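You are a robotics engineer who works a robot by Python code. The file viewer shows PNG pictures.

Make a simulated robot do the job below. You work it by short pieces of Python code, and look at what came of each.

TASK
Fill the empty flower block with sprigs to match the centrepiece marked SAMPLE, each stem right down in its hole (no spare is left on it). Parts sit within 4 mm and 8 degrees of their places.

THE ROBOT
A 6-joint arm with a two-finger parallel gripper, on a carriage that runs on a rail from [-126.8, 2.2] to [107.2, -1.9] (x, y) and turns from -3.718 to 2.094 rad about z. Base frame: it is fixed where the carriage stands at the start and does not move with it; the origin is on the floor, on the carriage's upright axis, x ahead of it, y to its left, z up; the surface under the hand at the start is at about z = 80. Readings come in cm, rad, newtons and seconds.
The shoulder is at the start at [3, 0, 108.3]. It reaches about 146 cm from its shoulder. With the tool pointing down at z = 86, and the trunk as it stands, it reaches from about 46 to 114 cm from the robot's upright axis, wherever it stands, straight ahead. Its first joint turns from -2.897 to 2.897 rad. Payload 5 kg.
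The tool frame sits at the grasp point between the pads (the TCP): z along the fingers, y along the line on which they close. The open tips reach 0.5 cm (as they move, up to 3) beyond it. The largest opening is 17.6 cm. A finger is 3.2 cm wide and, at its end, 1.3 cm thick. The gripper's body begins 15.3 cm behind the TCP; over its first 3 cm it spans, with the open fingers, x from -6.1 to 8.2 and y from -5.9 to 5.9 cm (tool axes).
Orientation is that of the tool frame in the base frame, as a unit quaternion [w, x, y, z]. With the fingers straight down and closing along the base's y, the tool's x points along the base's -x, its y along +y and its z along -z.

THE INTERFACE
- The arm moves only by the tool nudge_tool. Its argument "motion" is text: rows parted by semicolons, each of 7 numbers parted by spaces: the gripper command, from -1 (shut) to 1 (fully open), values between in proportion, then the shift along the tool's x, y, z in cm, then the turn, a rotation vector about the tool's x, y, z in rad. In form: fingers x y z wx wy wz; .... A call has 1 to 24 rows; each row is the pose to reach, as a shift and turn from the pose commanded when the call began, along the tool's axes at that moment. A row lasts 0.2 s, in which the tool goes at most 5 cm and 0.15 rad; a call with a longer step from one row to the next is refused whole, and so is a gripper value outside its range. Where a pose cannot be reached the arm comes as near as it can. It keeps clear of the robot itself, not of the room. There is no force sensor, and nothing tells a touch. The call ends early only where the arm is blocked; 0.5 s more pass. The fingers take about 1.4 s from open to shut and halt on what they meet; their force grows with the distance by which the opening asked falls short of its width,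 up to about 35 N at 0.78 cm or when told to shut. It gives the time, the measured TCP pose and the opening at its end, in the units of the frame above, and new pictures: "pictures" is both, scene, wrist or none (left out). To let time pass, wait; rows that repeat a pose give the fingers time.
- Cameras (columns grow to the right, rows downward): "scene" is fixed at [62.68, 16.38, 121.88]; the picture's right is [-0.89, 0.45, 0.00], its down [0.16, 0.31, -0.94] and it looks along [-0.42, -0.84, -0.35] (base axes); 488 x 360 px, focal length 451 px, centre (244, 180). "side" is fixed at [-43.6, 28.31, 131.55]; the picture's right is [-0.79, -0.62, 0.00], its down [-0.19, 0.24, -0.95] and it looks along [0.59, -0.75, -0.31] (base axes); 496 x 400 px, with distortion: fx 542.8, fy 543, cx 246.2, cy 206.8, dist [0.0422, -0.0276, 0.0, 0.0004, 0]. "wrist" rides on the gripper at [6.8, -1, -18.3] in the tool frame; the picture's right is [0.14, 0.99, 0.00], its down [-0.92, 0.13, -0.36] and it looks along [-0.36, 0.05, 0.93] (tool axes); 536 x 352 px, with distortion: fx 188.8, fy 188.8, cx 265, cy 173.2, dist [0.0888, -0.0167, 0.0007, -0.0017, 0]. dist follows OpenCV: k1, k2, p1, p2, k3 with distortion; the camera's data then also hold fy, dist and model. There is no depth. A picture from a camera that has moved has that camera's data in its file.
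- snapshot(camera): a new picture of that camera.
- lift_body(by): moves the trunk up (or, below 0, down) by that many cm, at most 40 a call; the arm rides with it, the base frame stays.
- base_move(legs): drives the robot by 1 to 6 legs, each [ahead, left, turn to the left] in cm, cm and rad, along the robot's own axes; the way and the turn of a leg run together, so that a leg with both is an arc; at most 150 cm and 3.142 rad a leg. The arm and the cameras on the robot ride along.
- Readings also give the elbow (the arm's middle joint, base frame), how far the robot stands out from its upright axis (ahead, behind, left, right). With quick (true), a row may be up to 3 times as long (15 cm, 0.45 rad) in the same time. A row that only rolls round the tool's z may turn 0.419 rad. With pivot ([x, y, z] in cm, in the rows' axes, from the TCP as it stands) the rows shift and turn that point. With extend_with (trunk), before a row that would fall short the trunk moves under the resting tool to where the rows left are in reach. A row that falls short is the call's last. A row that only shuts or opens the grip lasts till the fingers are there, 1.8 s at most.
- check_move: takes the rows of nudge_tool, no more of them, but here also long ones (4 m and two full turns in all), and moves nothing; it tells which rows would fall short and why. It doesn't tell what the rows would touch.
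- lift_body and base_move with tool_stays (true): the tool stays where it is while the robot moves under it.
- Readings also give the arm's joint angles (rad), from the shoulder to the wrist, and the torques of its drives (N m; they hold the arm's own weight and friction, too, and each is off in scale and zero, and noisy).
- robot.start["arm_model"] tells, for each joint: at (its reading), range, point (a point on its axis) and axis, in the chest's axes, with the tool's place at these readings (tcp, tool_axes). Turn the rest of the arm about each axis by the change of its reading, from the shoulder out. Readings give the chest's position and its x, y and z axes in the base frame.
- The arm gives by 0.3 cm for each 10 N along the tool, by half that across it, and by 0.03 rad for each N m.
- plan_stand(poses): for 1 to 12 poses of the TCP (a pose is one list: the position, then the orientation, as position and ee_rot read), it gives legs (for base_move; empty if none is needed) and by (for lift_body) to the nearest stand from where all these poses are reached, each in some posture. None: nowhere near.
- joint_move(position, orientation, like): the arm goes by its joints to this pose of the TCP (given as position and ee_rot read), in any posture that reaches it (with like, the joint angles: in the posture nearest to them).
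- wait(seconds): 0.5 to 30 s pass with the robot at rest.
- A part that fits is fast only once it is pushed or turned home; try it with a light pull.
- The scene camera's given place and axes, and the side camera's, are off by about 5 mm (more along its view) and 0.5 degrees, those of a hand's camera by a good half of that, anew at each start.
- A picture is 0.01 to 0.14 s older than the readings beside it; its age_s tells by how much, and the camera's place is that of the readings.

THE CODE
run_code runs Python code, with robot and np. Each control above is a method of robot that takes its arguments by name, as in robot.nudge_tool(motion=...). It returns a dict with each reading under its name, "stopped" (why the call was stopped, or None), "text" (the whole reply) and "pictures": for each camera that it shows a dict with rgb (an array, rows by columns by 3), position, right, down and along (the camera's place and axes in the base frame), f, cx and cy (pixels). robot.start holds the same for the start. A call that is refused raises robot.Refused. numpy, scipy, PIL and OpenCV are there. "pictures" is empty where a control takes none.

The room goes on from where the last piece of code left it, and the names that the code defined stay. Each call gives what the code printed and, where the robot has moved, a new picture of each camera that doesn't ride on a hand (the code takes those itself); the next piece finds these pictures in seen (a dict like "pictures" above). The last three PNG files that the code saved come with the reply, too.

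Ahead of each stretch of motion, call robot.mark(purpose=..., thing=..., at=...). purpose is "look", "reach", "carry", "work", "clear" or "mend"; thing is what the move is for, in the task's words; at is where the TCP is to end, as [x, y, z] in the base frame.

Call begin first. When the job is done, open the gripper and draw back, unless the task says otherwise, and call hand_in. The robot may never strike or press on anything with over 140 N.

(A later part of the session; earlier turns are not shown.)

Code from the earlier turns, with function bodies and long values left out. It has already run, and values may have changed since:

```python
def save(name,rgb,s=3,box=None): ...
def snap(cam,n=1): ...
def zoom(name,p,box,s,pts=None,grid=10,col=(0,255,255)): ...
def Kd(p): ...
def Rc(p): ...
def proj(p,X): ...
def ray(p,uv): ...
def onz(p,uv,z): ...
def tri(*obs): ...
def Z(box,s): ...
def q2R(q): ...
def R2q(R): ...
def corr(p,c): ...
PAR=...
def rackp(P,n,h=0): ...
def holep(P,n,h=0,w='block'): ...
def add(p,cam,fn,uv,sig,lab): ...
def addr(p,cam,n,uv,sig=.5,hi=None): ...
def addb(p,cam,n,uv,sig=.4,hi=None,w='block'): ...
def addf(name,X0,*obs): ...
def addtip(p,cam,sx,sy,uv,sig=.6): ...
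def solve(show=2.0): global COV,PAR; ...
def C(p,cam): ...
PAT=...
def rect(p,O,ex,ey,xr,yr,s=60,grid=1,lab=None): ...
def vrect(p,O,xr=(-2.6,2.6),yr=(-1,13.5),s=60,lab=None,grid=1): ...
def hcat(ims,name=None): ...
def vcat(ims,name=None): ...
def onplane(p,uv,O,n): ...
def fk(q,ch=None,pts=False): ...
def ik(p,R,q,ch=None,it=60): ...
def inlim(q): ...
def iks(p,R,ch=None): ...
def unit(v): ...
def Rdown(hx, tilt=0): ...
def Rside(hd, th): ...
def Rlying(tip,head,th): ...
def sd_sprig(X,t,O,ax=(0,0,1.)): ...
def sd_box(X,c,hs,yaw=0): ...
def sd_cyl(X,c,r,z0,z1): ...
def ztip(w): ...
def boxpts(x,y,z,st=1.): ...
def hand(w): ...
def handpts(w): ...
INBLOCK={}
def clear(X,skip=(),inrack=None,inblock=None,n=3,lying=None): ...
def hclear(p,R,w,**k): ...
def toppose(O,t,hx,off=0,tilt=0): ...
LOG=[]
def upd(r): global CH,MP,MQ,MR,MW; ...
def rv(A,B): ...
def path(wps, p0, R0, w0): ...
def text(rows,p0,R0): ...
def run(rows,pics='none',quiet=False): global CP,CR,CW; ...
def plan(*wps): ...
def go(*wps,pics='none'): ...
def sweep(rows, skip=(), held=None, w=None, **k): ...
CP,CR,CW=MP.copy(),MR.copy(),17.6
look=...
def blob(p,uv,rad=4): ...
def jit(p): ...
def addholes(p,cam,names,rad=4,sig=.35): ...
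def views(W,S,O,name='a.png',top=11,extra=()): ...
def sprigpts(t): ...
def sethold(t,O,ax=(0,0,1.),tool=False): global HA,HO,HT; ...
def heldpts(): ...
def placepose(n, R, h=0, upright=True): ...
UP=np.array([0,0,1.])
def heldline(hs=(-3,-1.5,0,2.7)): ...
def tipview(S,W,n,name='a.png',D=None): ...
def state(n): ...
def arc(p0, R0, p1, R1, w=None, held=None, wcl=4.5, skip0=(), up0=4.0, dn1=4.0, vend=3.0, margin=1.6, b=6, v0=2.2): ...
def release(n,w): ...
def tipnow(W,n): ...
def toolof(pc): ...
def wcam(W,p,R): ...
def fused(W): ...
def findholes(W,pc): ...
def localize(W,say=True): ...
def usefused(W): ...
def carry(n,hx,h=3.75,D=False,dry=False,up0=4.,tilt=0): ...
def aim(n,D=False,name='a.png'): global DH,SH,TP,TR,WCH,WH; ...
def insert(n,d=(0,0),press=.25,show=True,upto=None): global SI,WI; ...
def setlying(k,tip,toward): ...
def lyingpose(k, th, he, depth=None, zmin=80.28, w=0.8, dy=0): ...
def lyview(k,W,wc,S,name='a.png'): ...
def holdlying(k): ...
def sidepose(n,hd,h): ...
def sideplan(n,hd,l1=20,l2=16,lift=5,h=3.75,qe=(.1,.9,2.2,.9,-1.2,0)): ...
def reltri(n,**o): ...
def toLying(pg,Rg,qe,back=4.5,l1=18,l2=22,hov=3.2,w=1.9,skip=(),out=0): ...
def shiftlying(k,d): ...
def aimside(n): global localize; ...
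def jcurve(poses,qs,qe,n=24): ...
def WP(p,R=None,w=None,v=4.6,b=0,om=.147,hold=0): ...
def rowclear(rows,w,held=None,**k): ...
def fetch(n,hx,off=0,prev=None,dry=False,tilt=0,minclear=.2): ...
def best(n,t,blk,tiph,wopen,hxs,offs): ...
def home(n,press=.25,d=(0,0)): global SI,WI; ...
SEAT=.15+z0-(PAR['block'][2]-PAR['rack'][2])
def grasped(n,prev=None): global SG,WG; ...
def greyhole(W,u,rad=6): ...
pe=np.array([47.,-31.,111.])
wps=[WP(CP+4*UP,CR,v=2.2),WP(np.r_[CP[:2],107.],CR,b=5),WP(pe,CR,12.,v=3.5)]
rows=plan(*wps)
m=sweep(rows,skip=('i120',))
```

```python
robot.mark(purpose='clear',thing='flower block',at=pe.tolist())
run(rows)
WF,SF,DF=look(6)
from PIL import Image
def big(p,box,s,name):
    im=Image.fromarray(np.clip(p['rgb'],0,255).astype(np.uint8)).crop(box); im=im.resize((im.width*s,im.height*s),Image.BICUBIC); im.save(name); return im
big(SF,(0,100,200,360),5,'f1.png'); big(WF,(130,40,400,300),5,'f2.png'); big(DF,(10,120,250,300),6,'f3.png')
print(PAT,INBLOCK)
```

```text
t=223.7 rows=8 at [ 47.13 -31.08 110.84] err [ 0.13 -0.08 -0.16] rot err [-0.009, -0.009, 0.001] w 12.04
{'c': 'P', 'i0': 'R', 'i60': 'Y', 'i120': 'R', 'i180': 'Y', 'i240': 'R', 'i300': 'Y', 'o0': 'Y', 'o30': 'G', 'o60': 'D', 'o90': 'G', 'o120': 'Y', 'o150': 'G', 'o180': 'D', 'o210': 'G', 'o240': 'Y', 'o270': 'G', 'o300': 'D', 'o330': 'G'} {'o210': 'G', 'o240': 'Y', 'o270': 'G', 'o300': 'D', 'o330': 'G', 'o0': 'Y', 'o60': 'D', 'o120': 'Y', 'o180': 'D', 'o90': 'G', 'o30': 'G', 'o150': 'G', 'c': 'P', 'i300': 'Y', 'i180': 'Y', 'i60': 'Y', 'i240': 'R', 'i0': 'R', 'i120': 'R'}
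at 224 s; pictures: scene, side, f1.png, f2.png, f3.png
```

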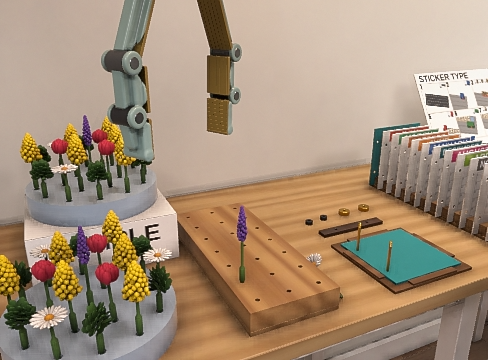

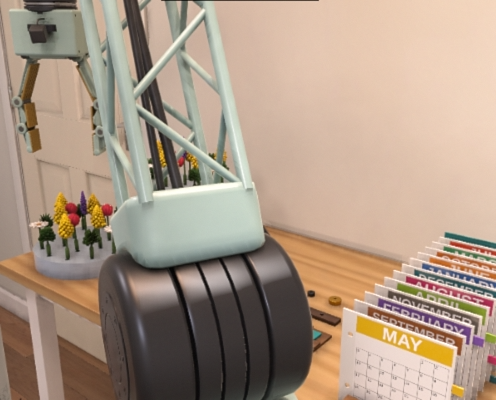

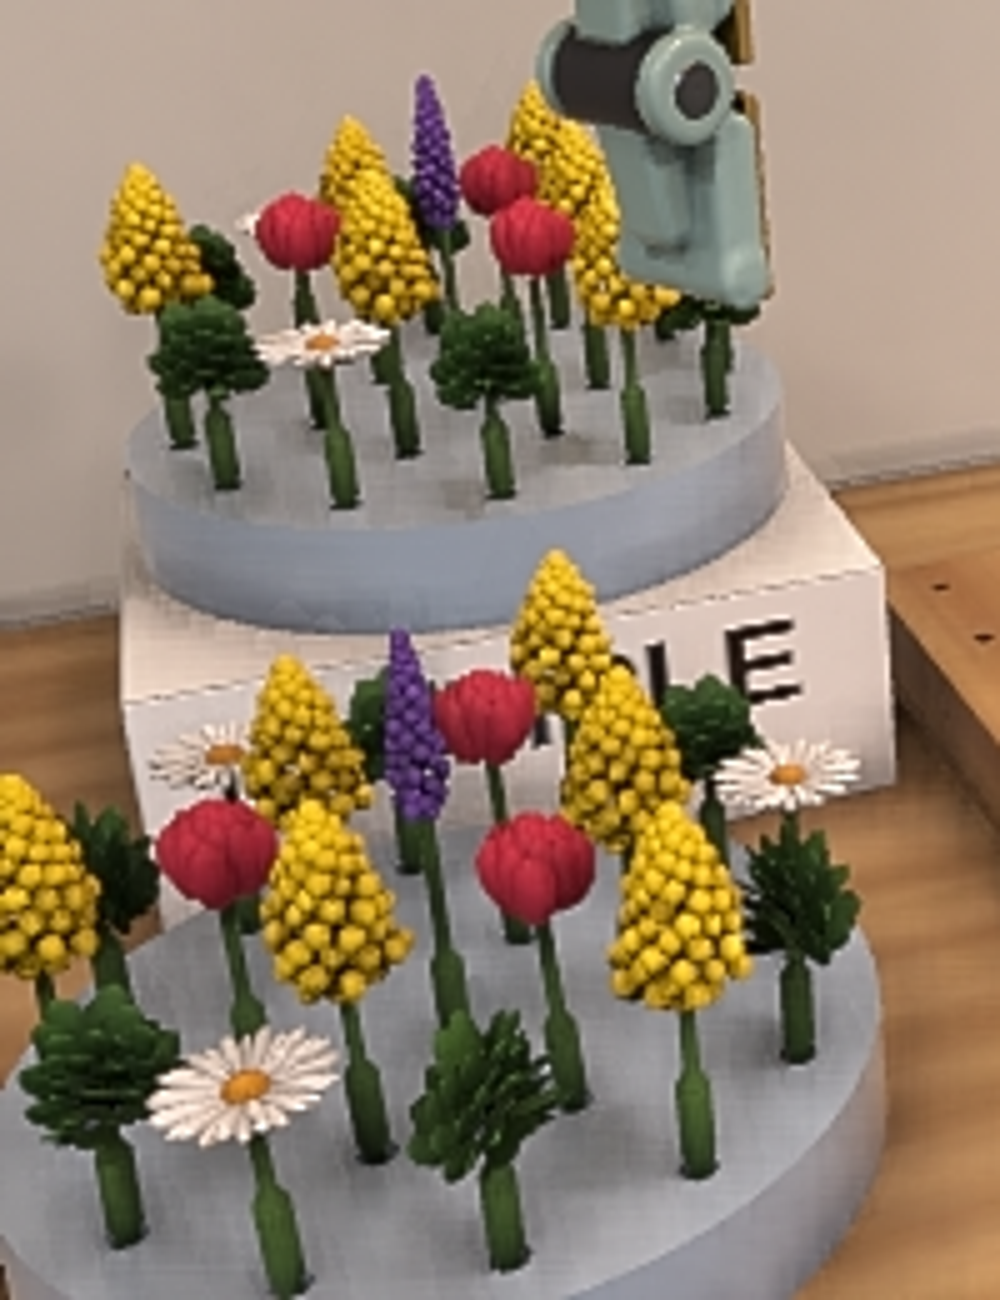

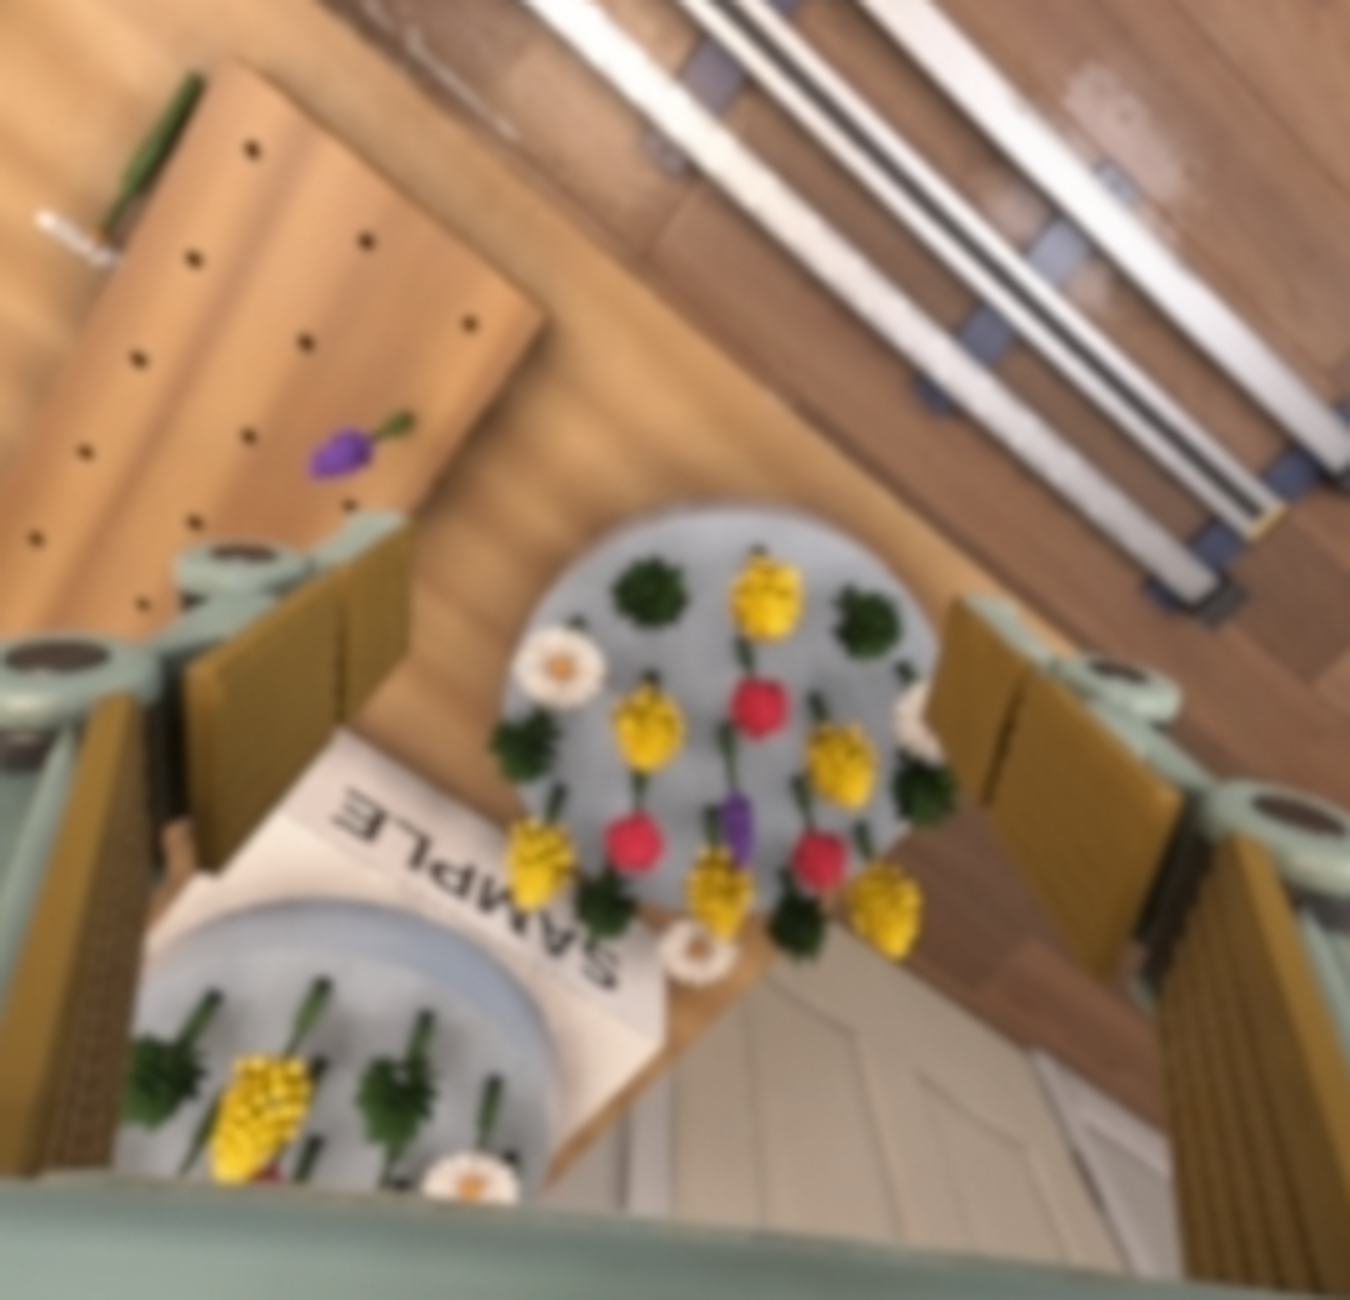

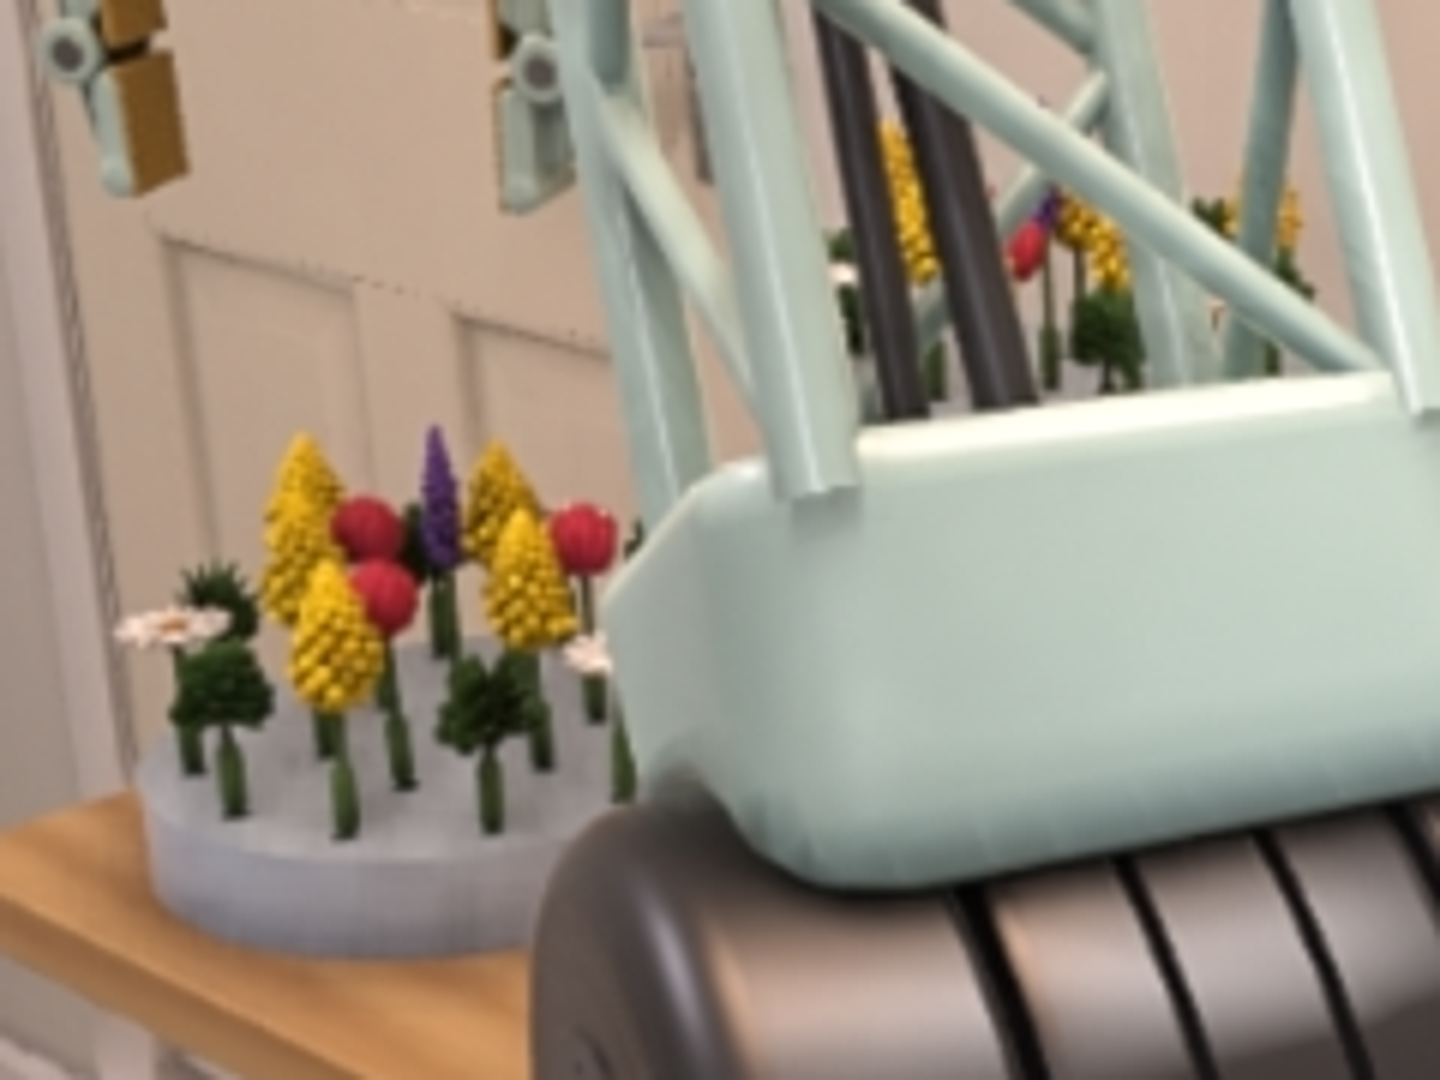

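```python
sc=C(SF,'scene')
names=['c','i0','i120','i240','i60','i180','i300','o0','o120','o240']
hcat([vrect(sc,holep(PAR,n,SEAT),(-1.8,1.8),(-1,13.2),s=48,lab=n) for n in names],'v1.png')
names=['o60','o180','o300','o30','o90','o150','o210','o270','o330']
hcat([vrect(sc,holep(PAR,n,SEAT),(-2,2),(-1,9),s=48,lab=n) for n in names],'v2.png')
s0=robot.start['pictures']['scene']['rgb']
im=np.hstack([s0,np.clip(SF['rgb'],0,255).astype(np.uint8)]); Image.fromarray(im).resize((im.shape[1]*2,im.shape[0]*2),Image.BICUBIC).save('v3.png')
```

```text
at 224 s; pictures: v1.png, v2.png, v3.png
```

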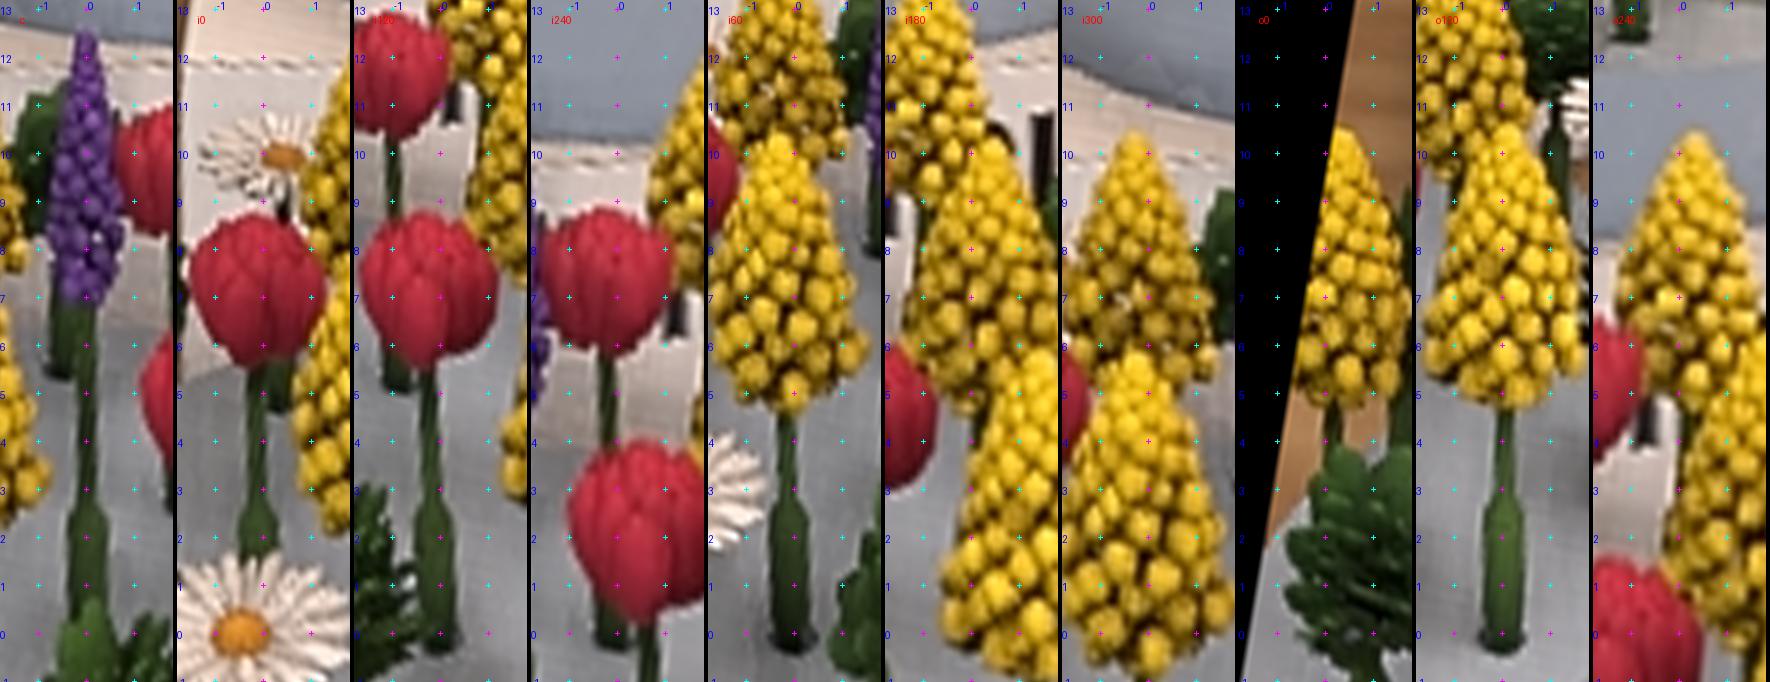

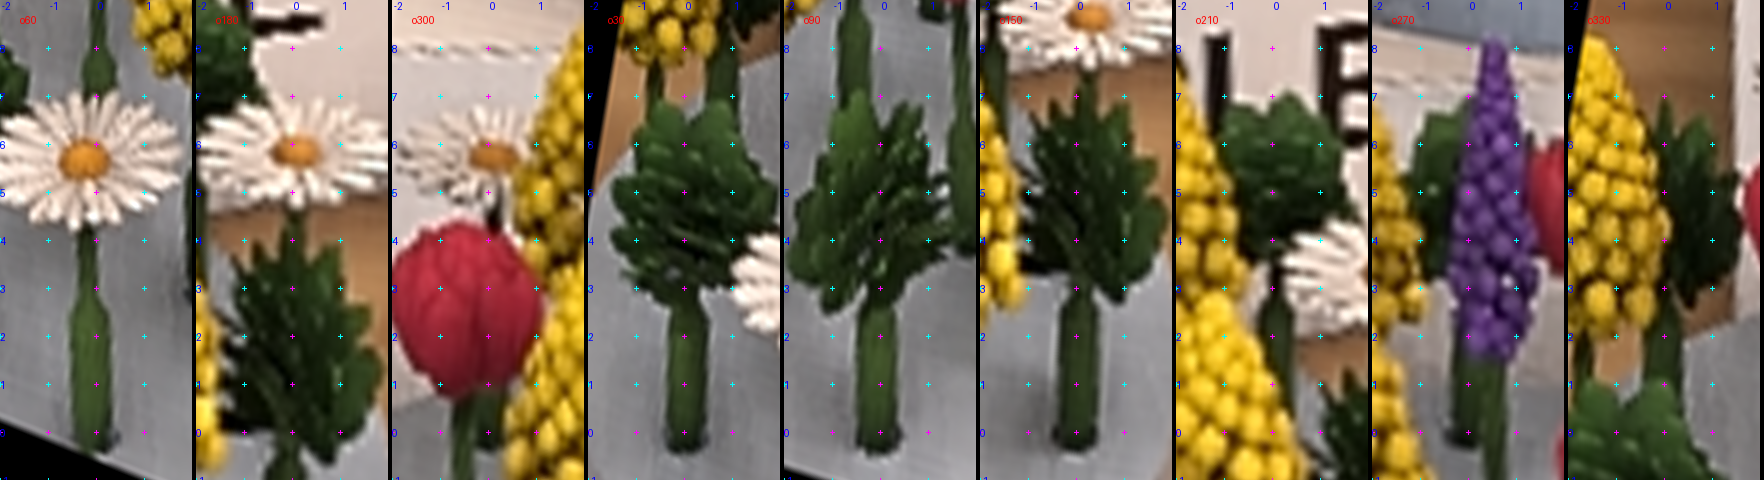

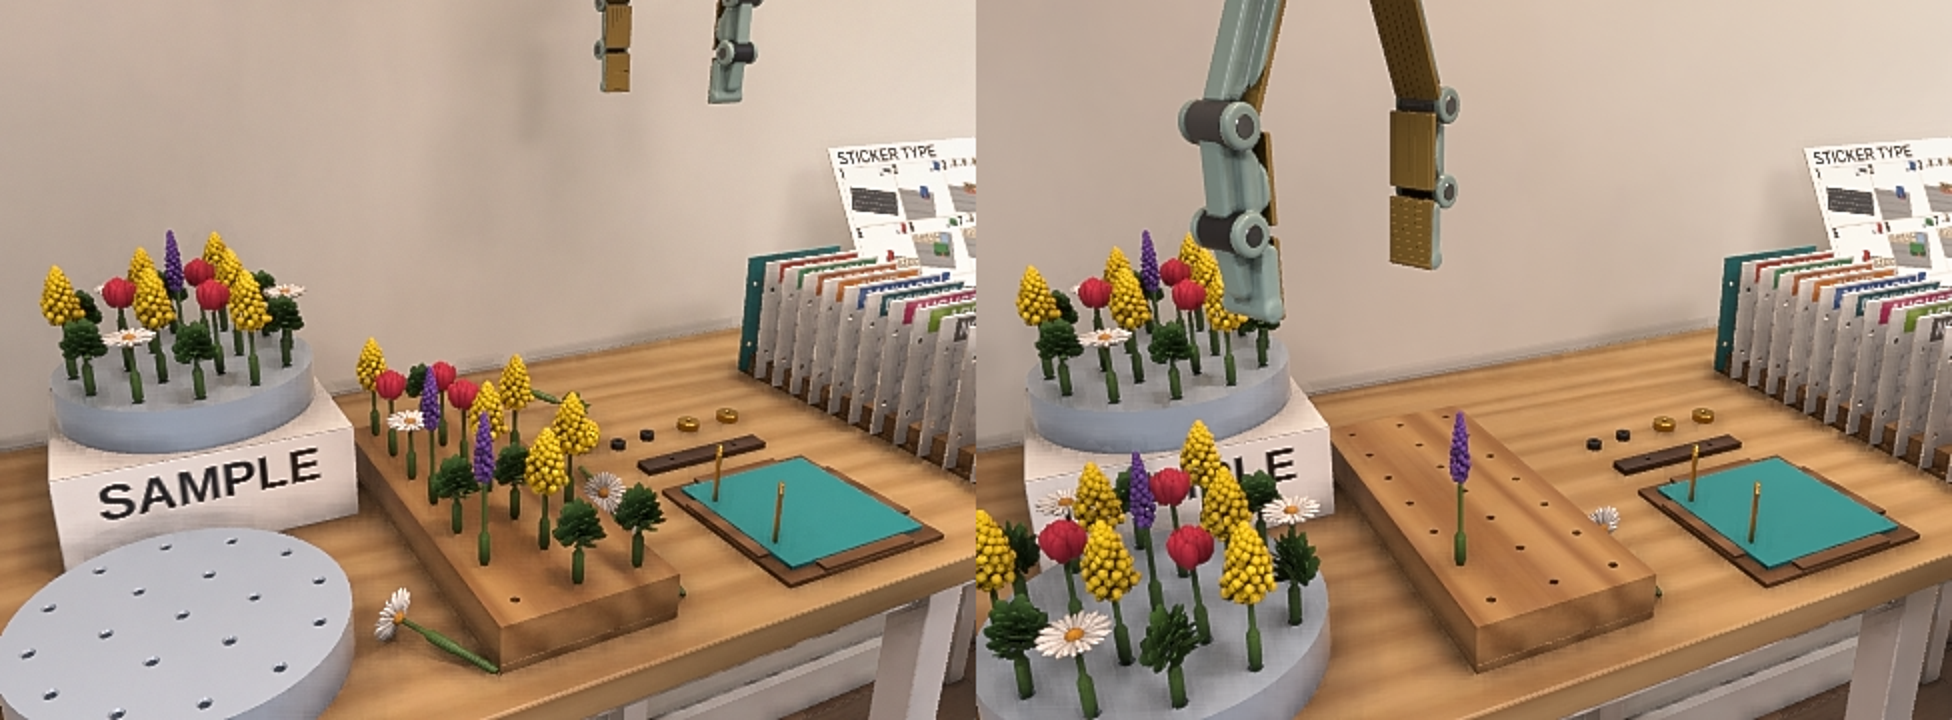

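Request:
hand_in()

```text
Handed in.
```

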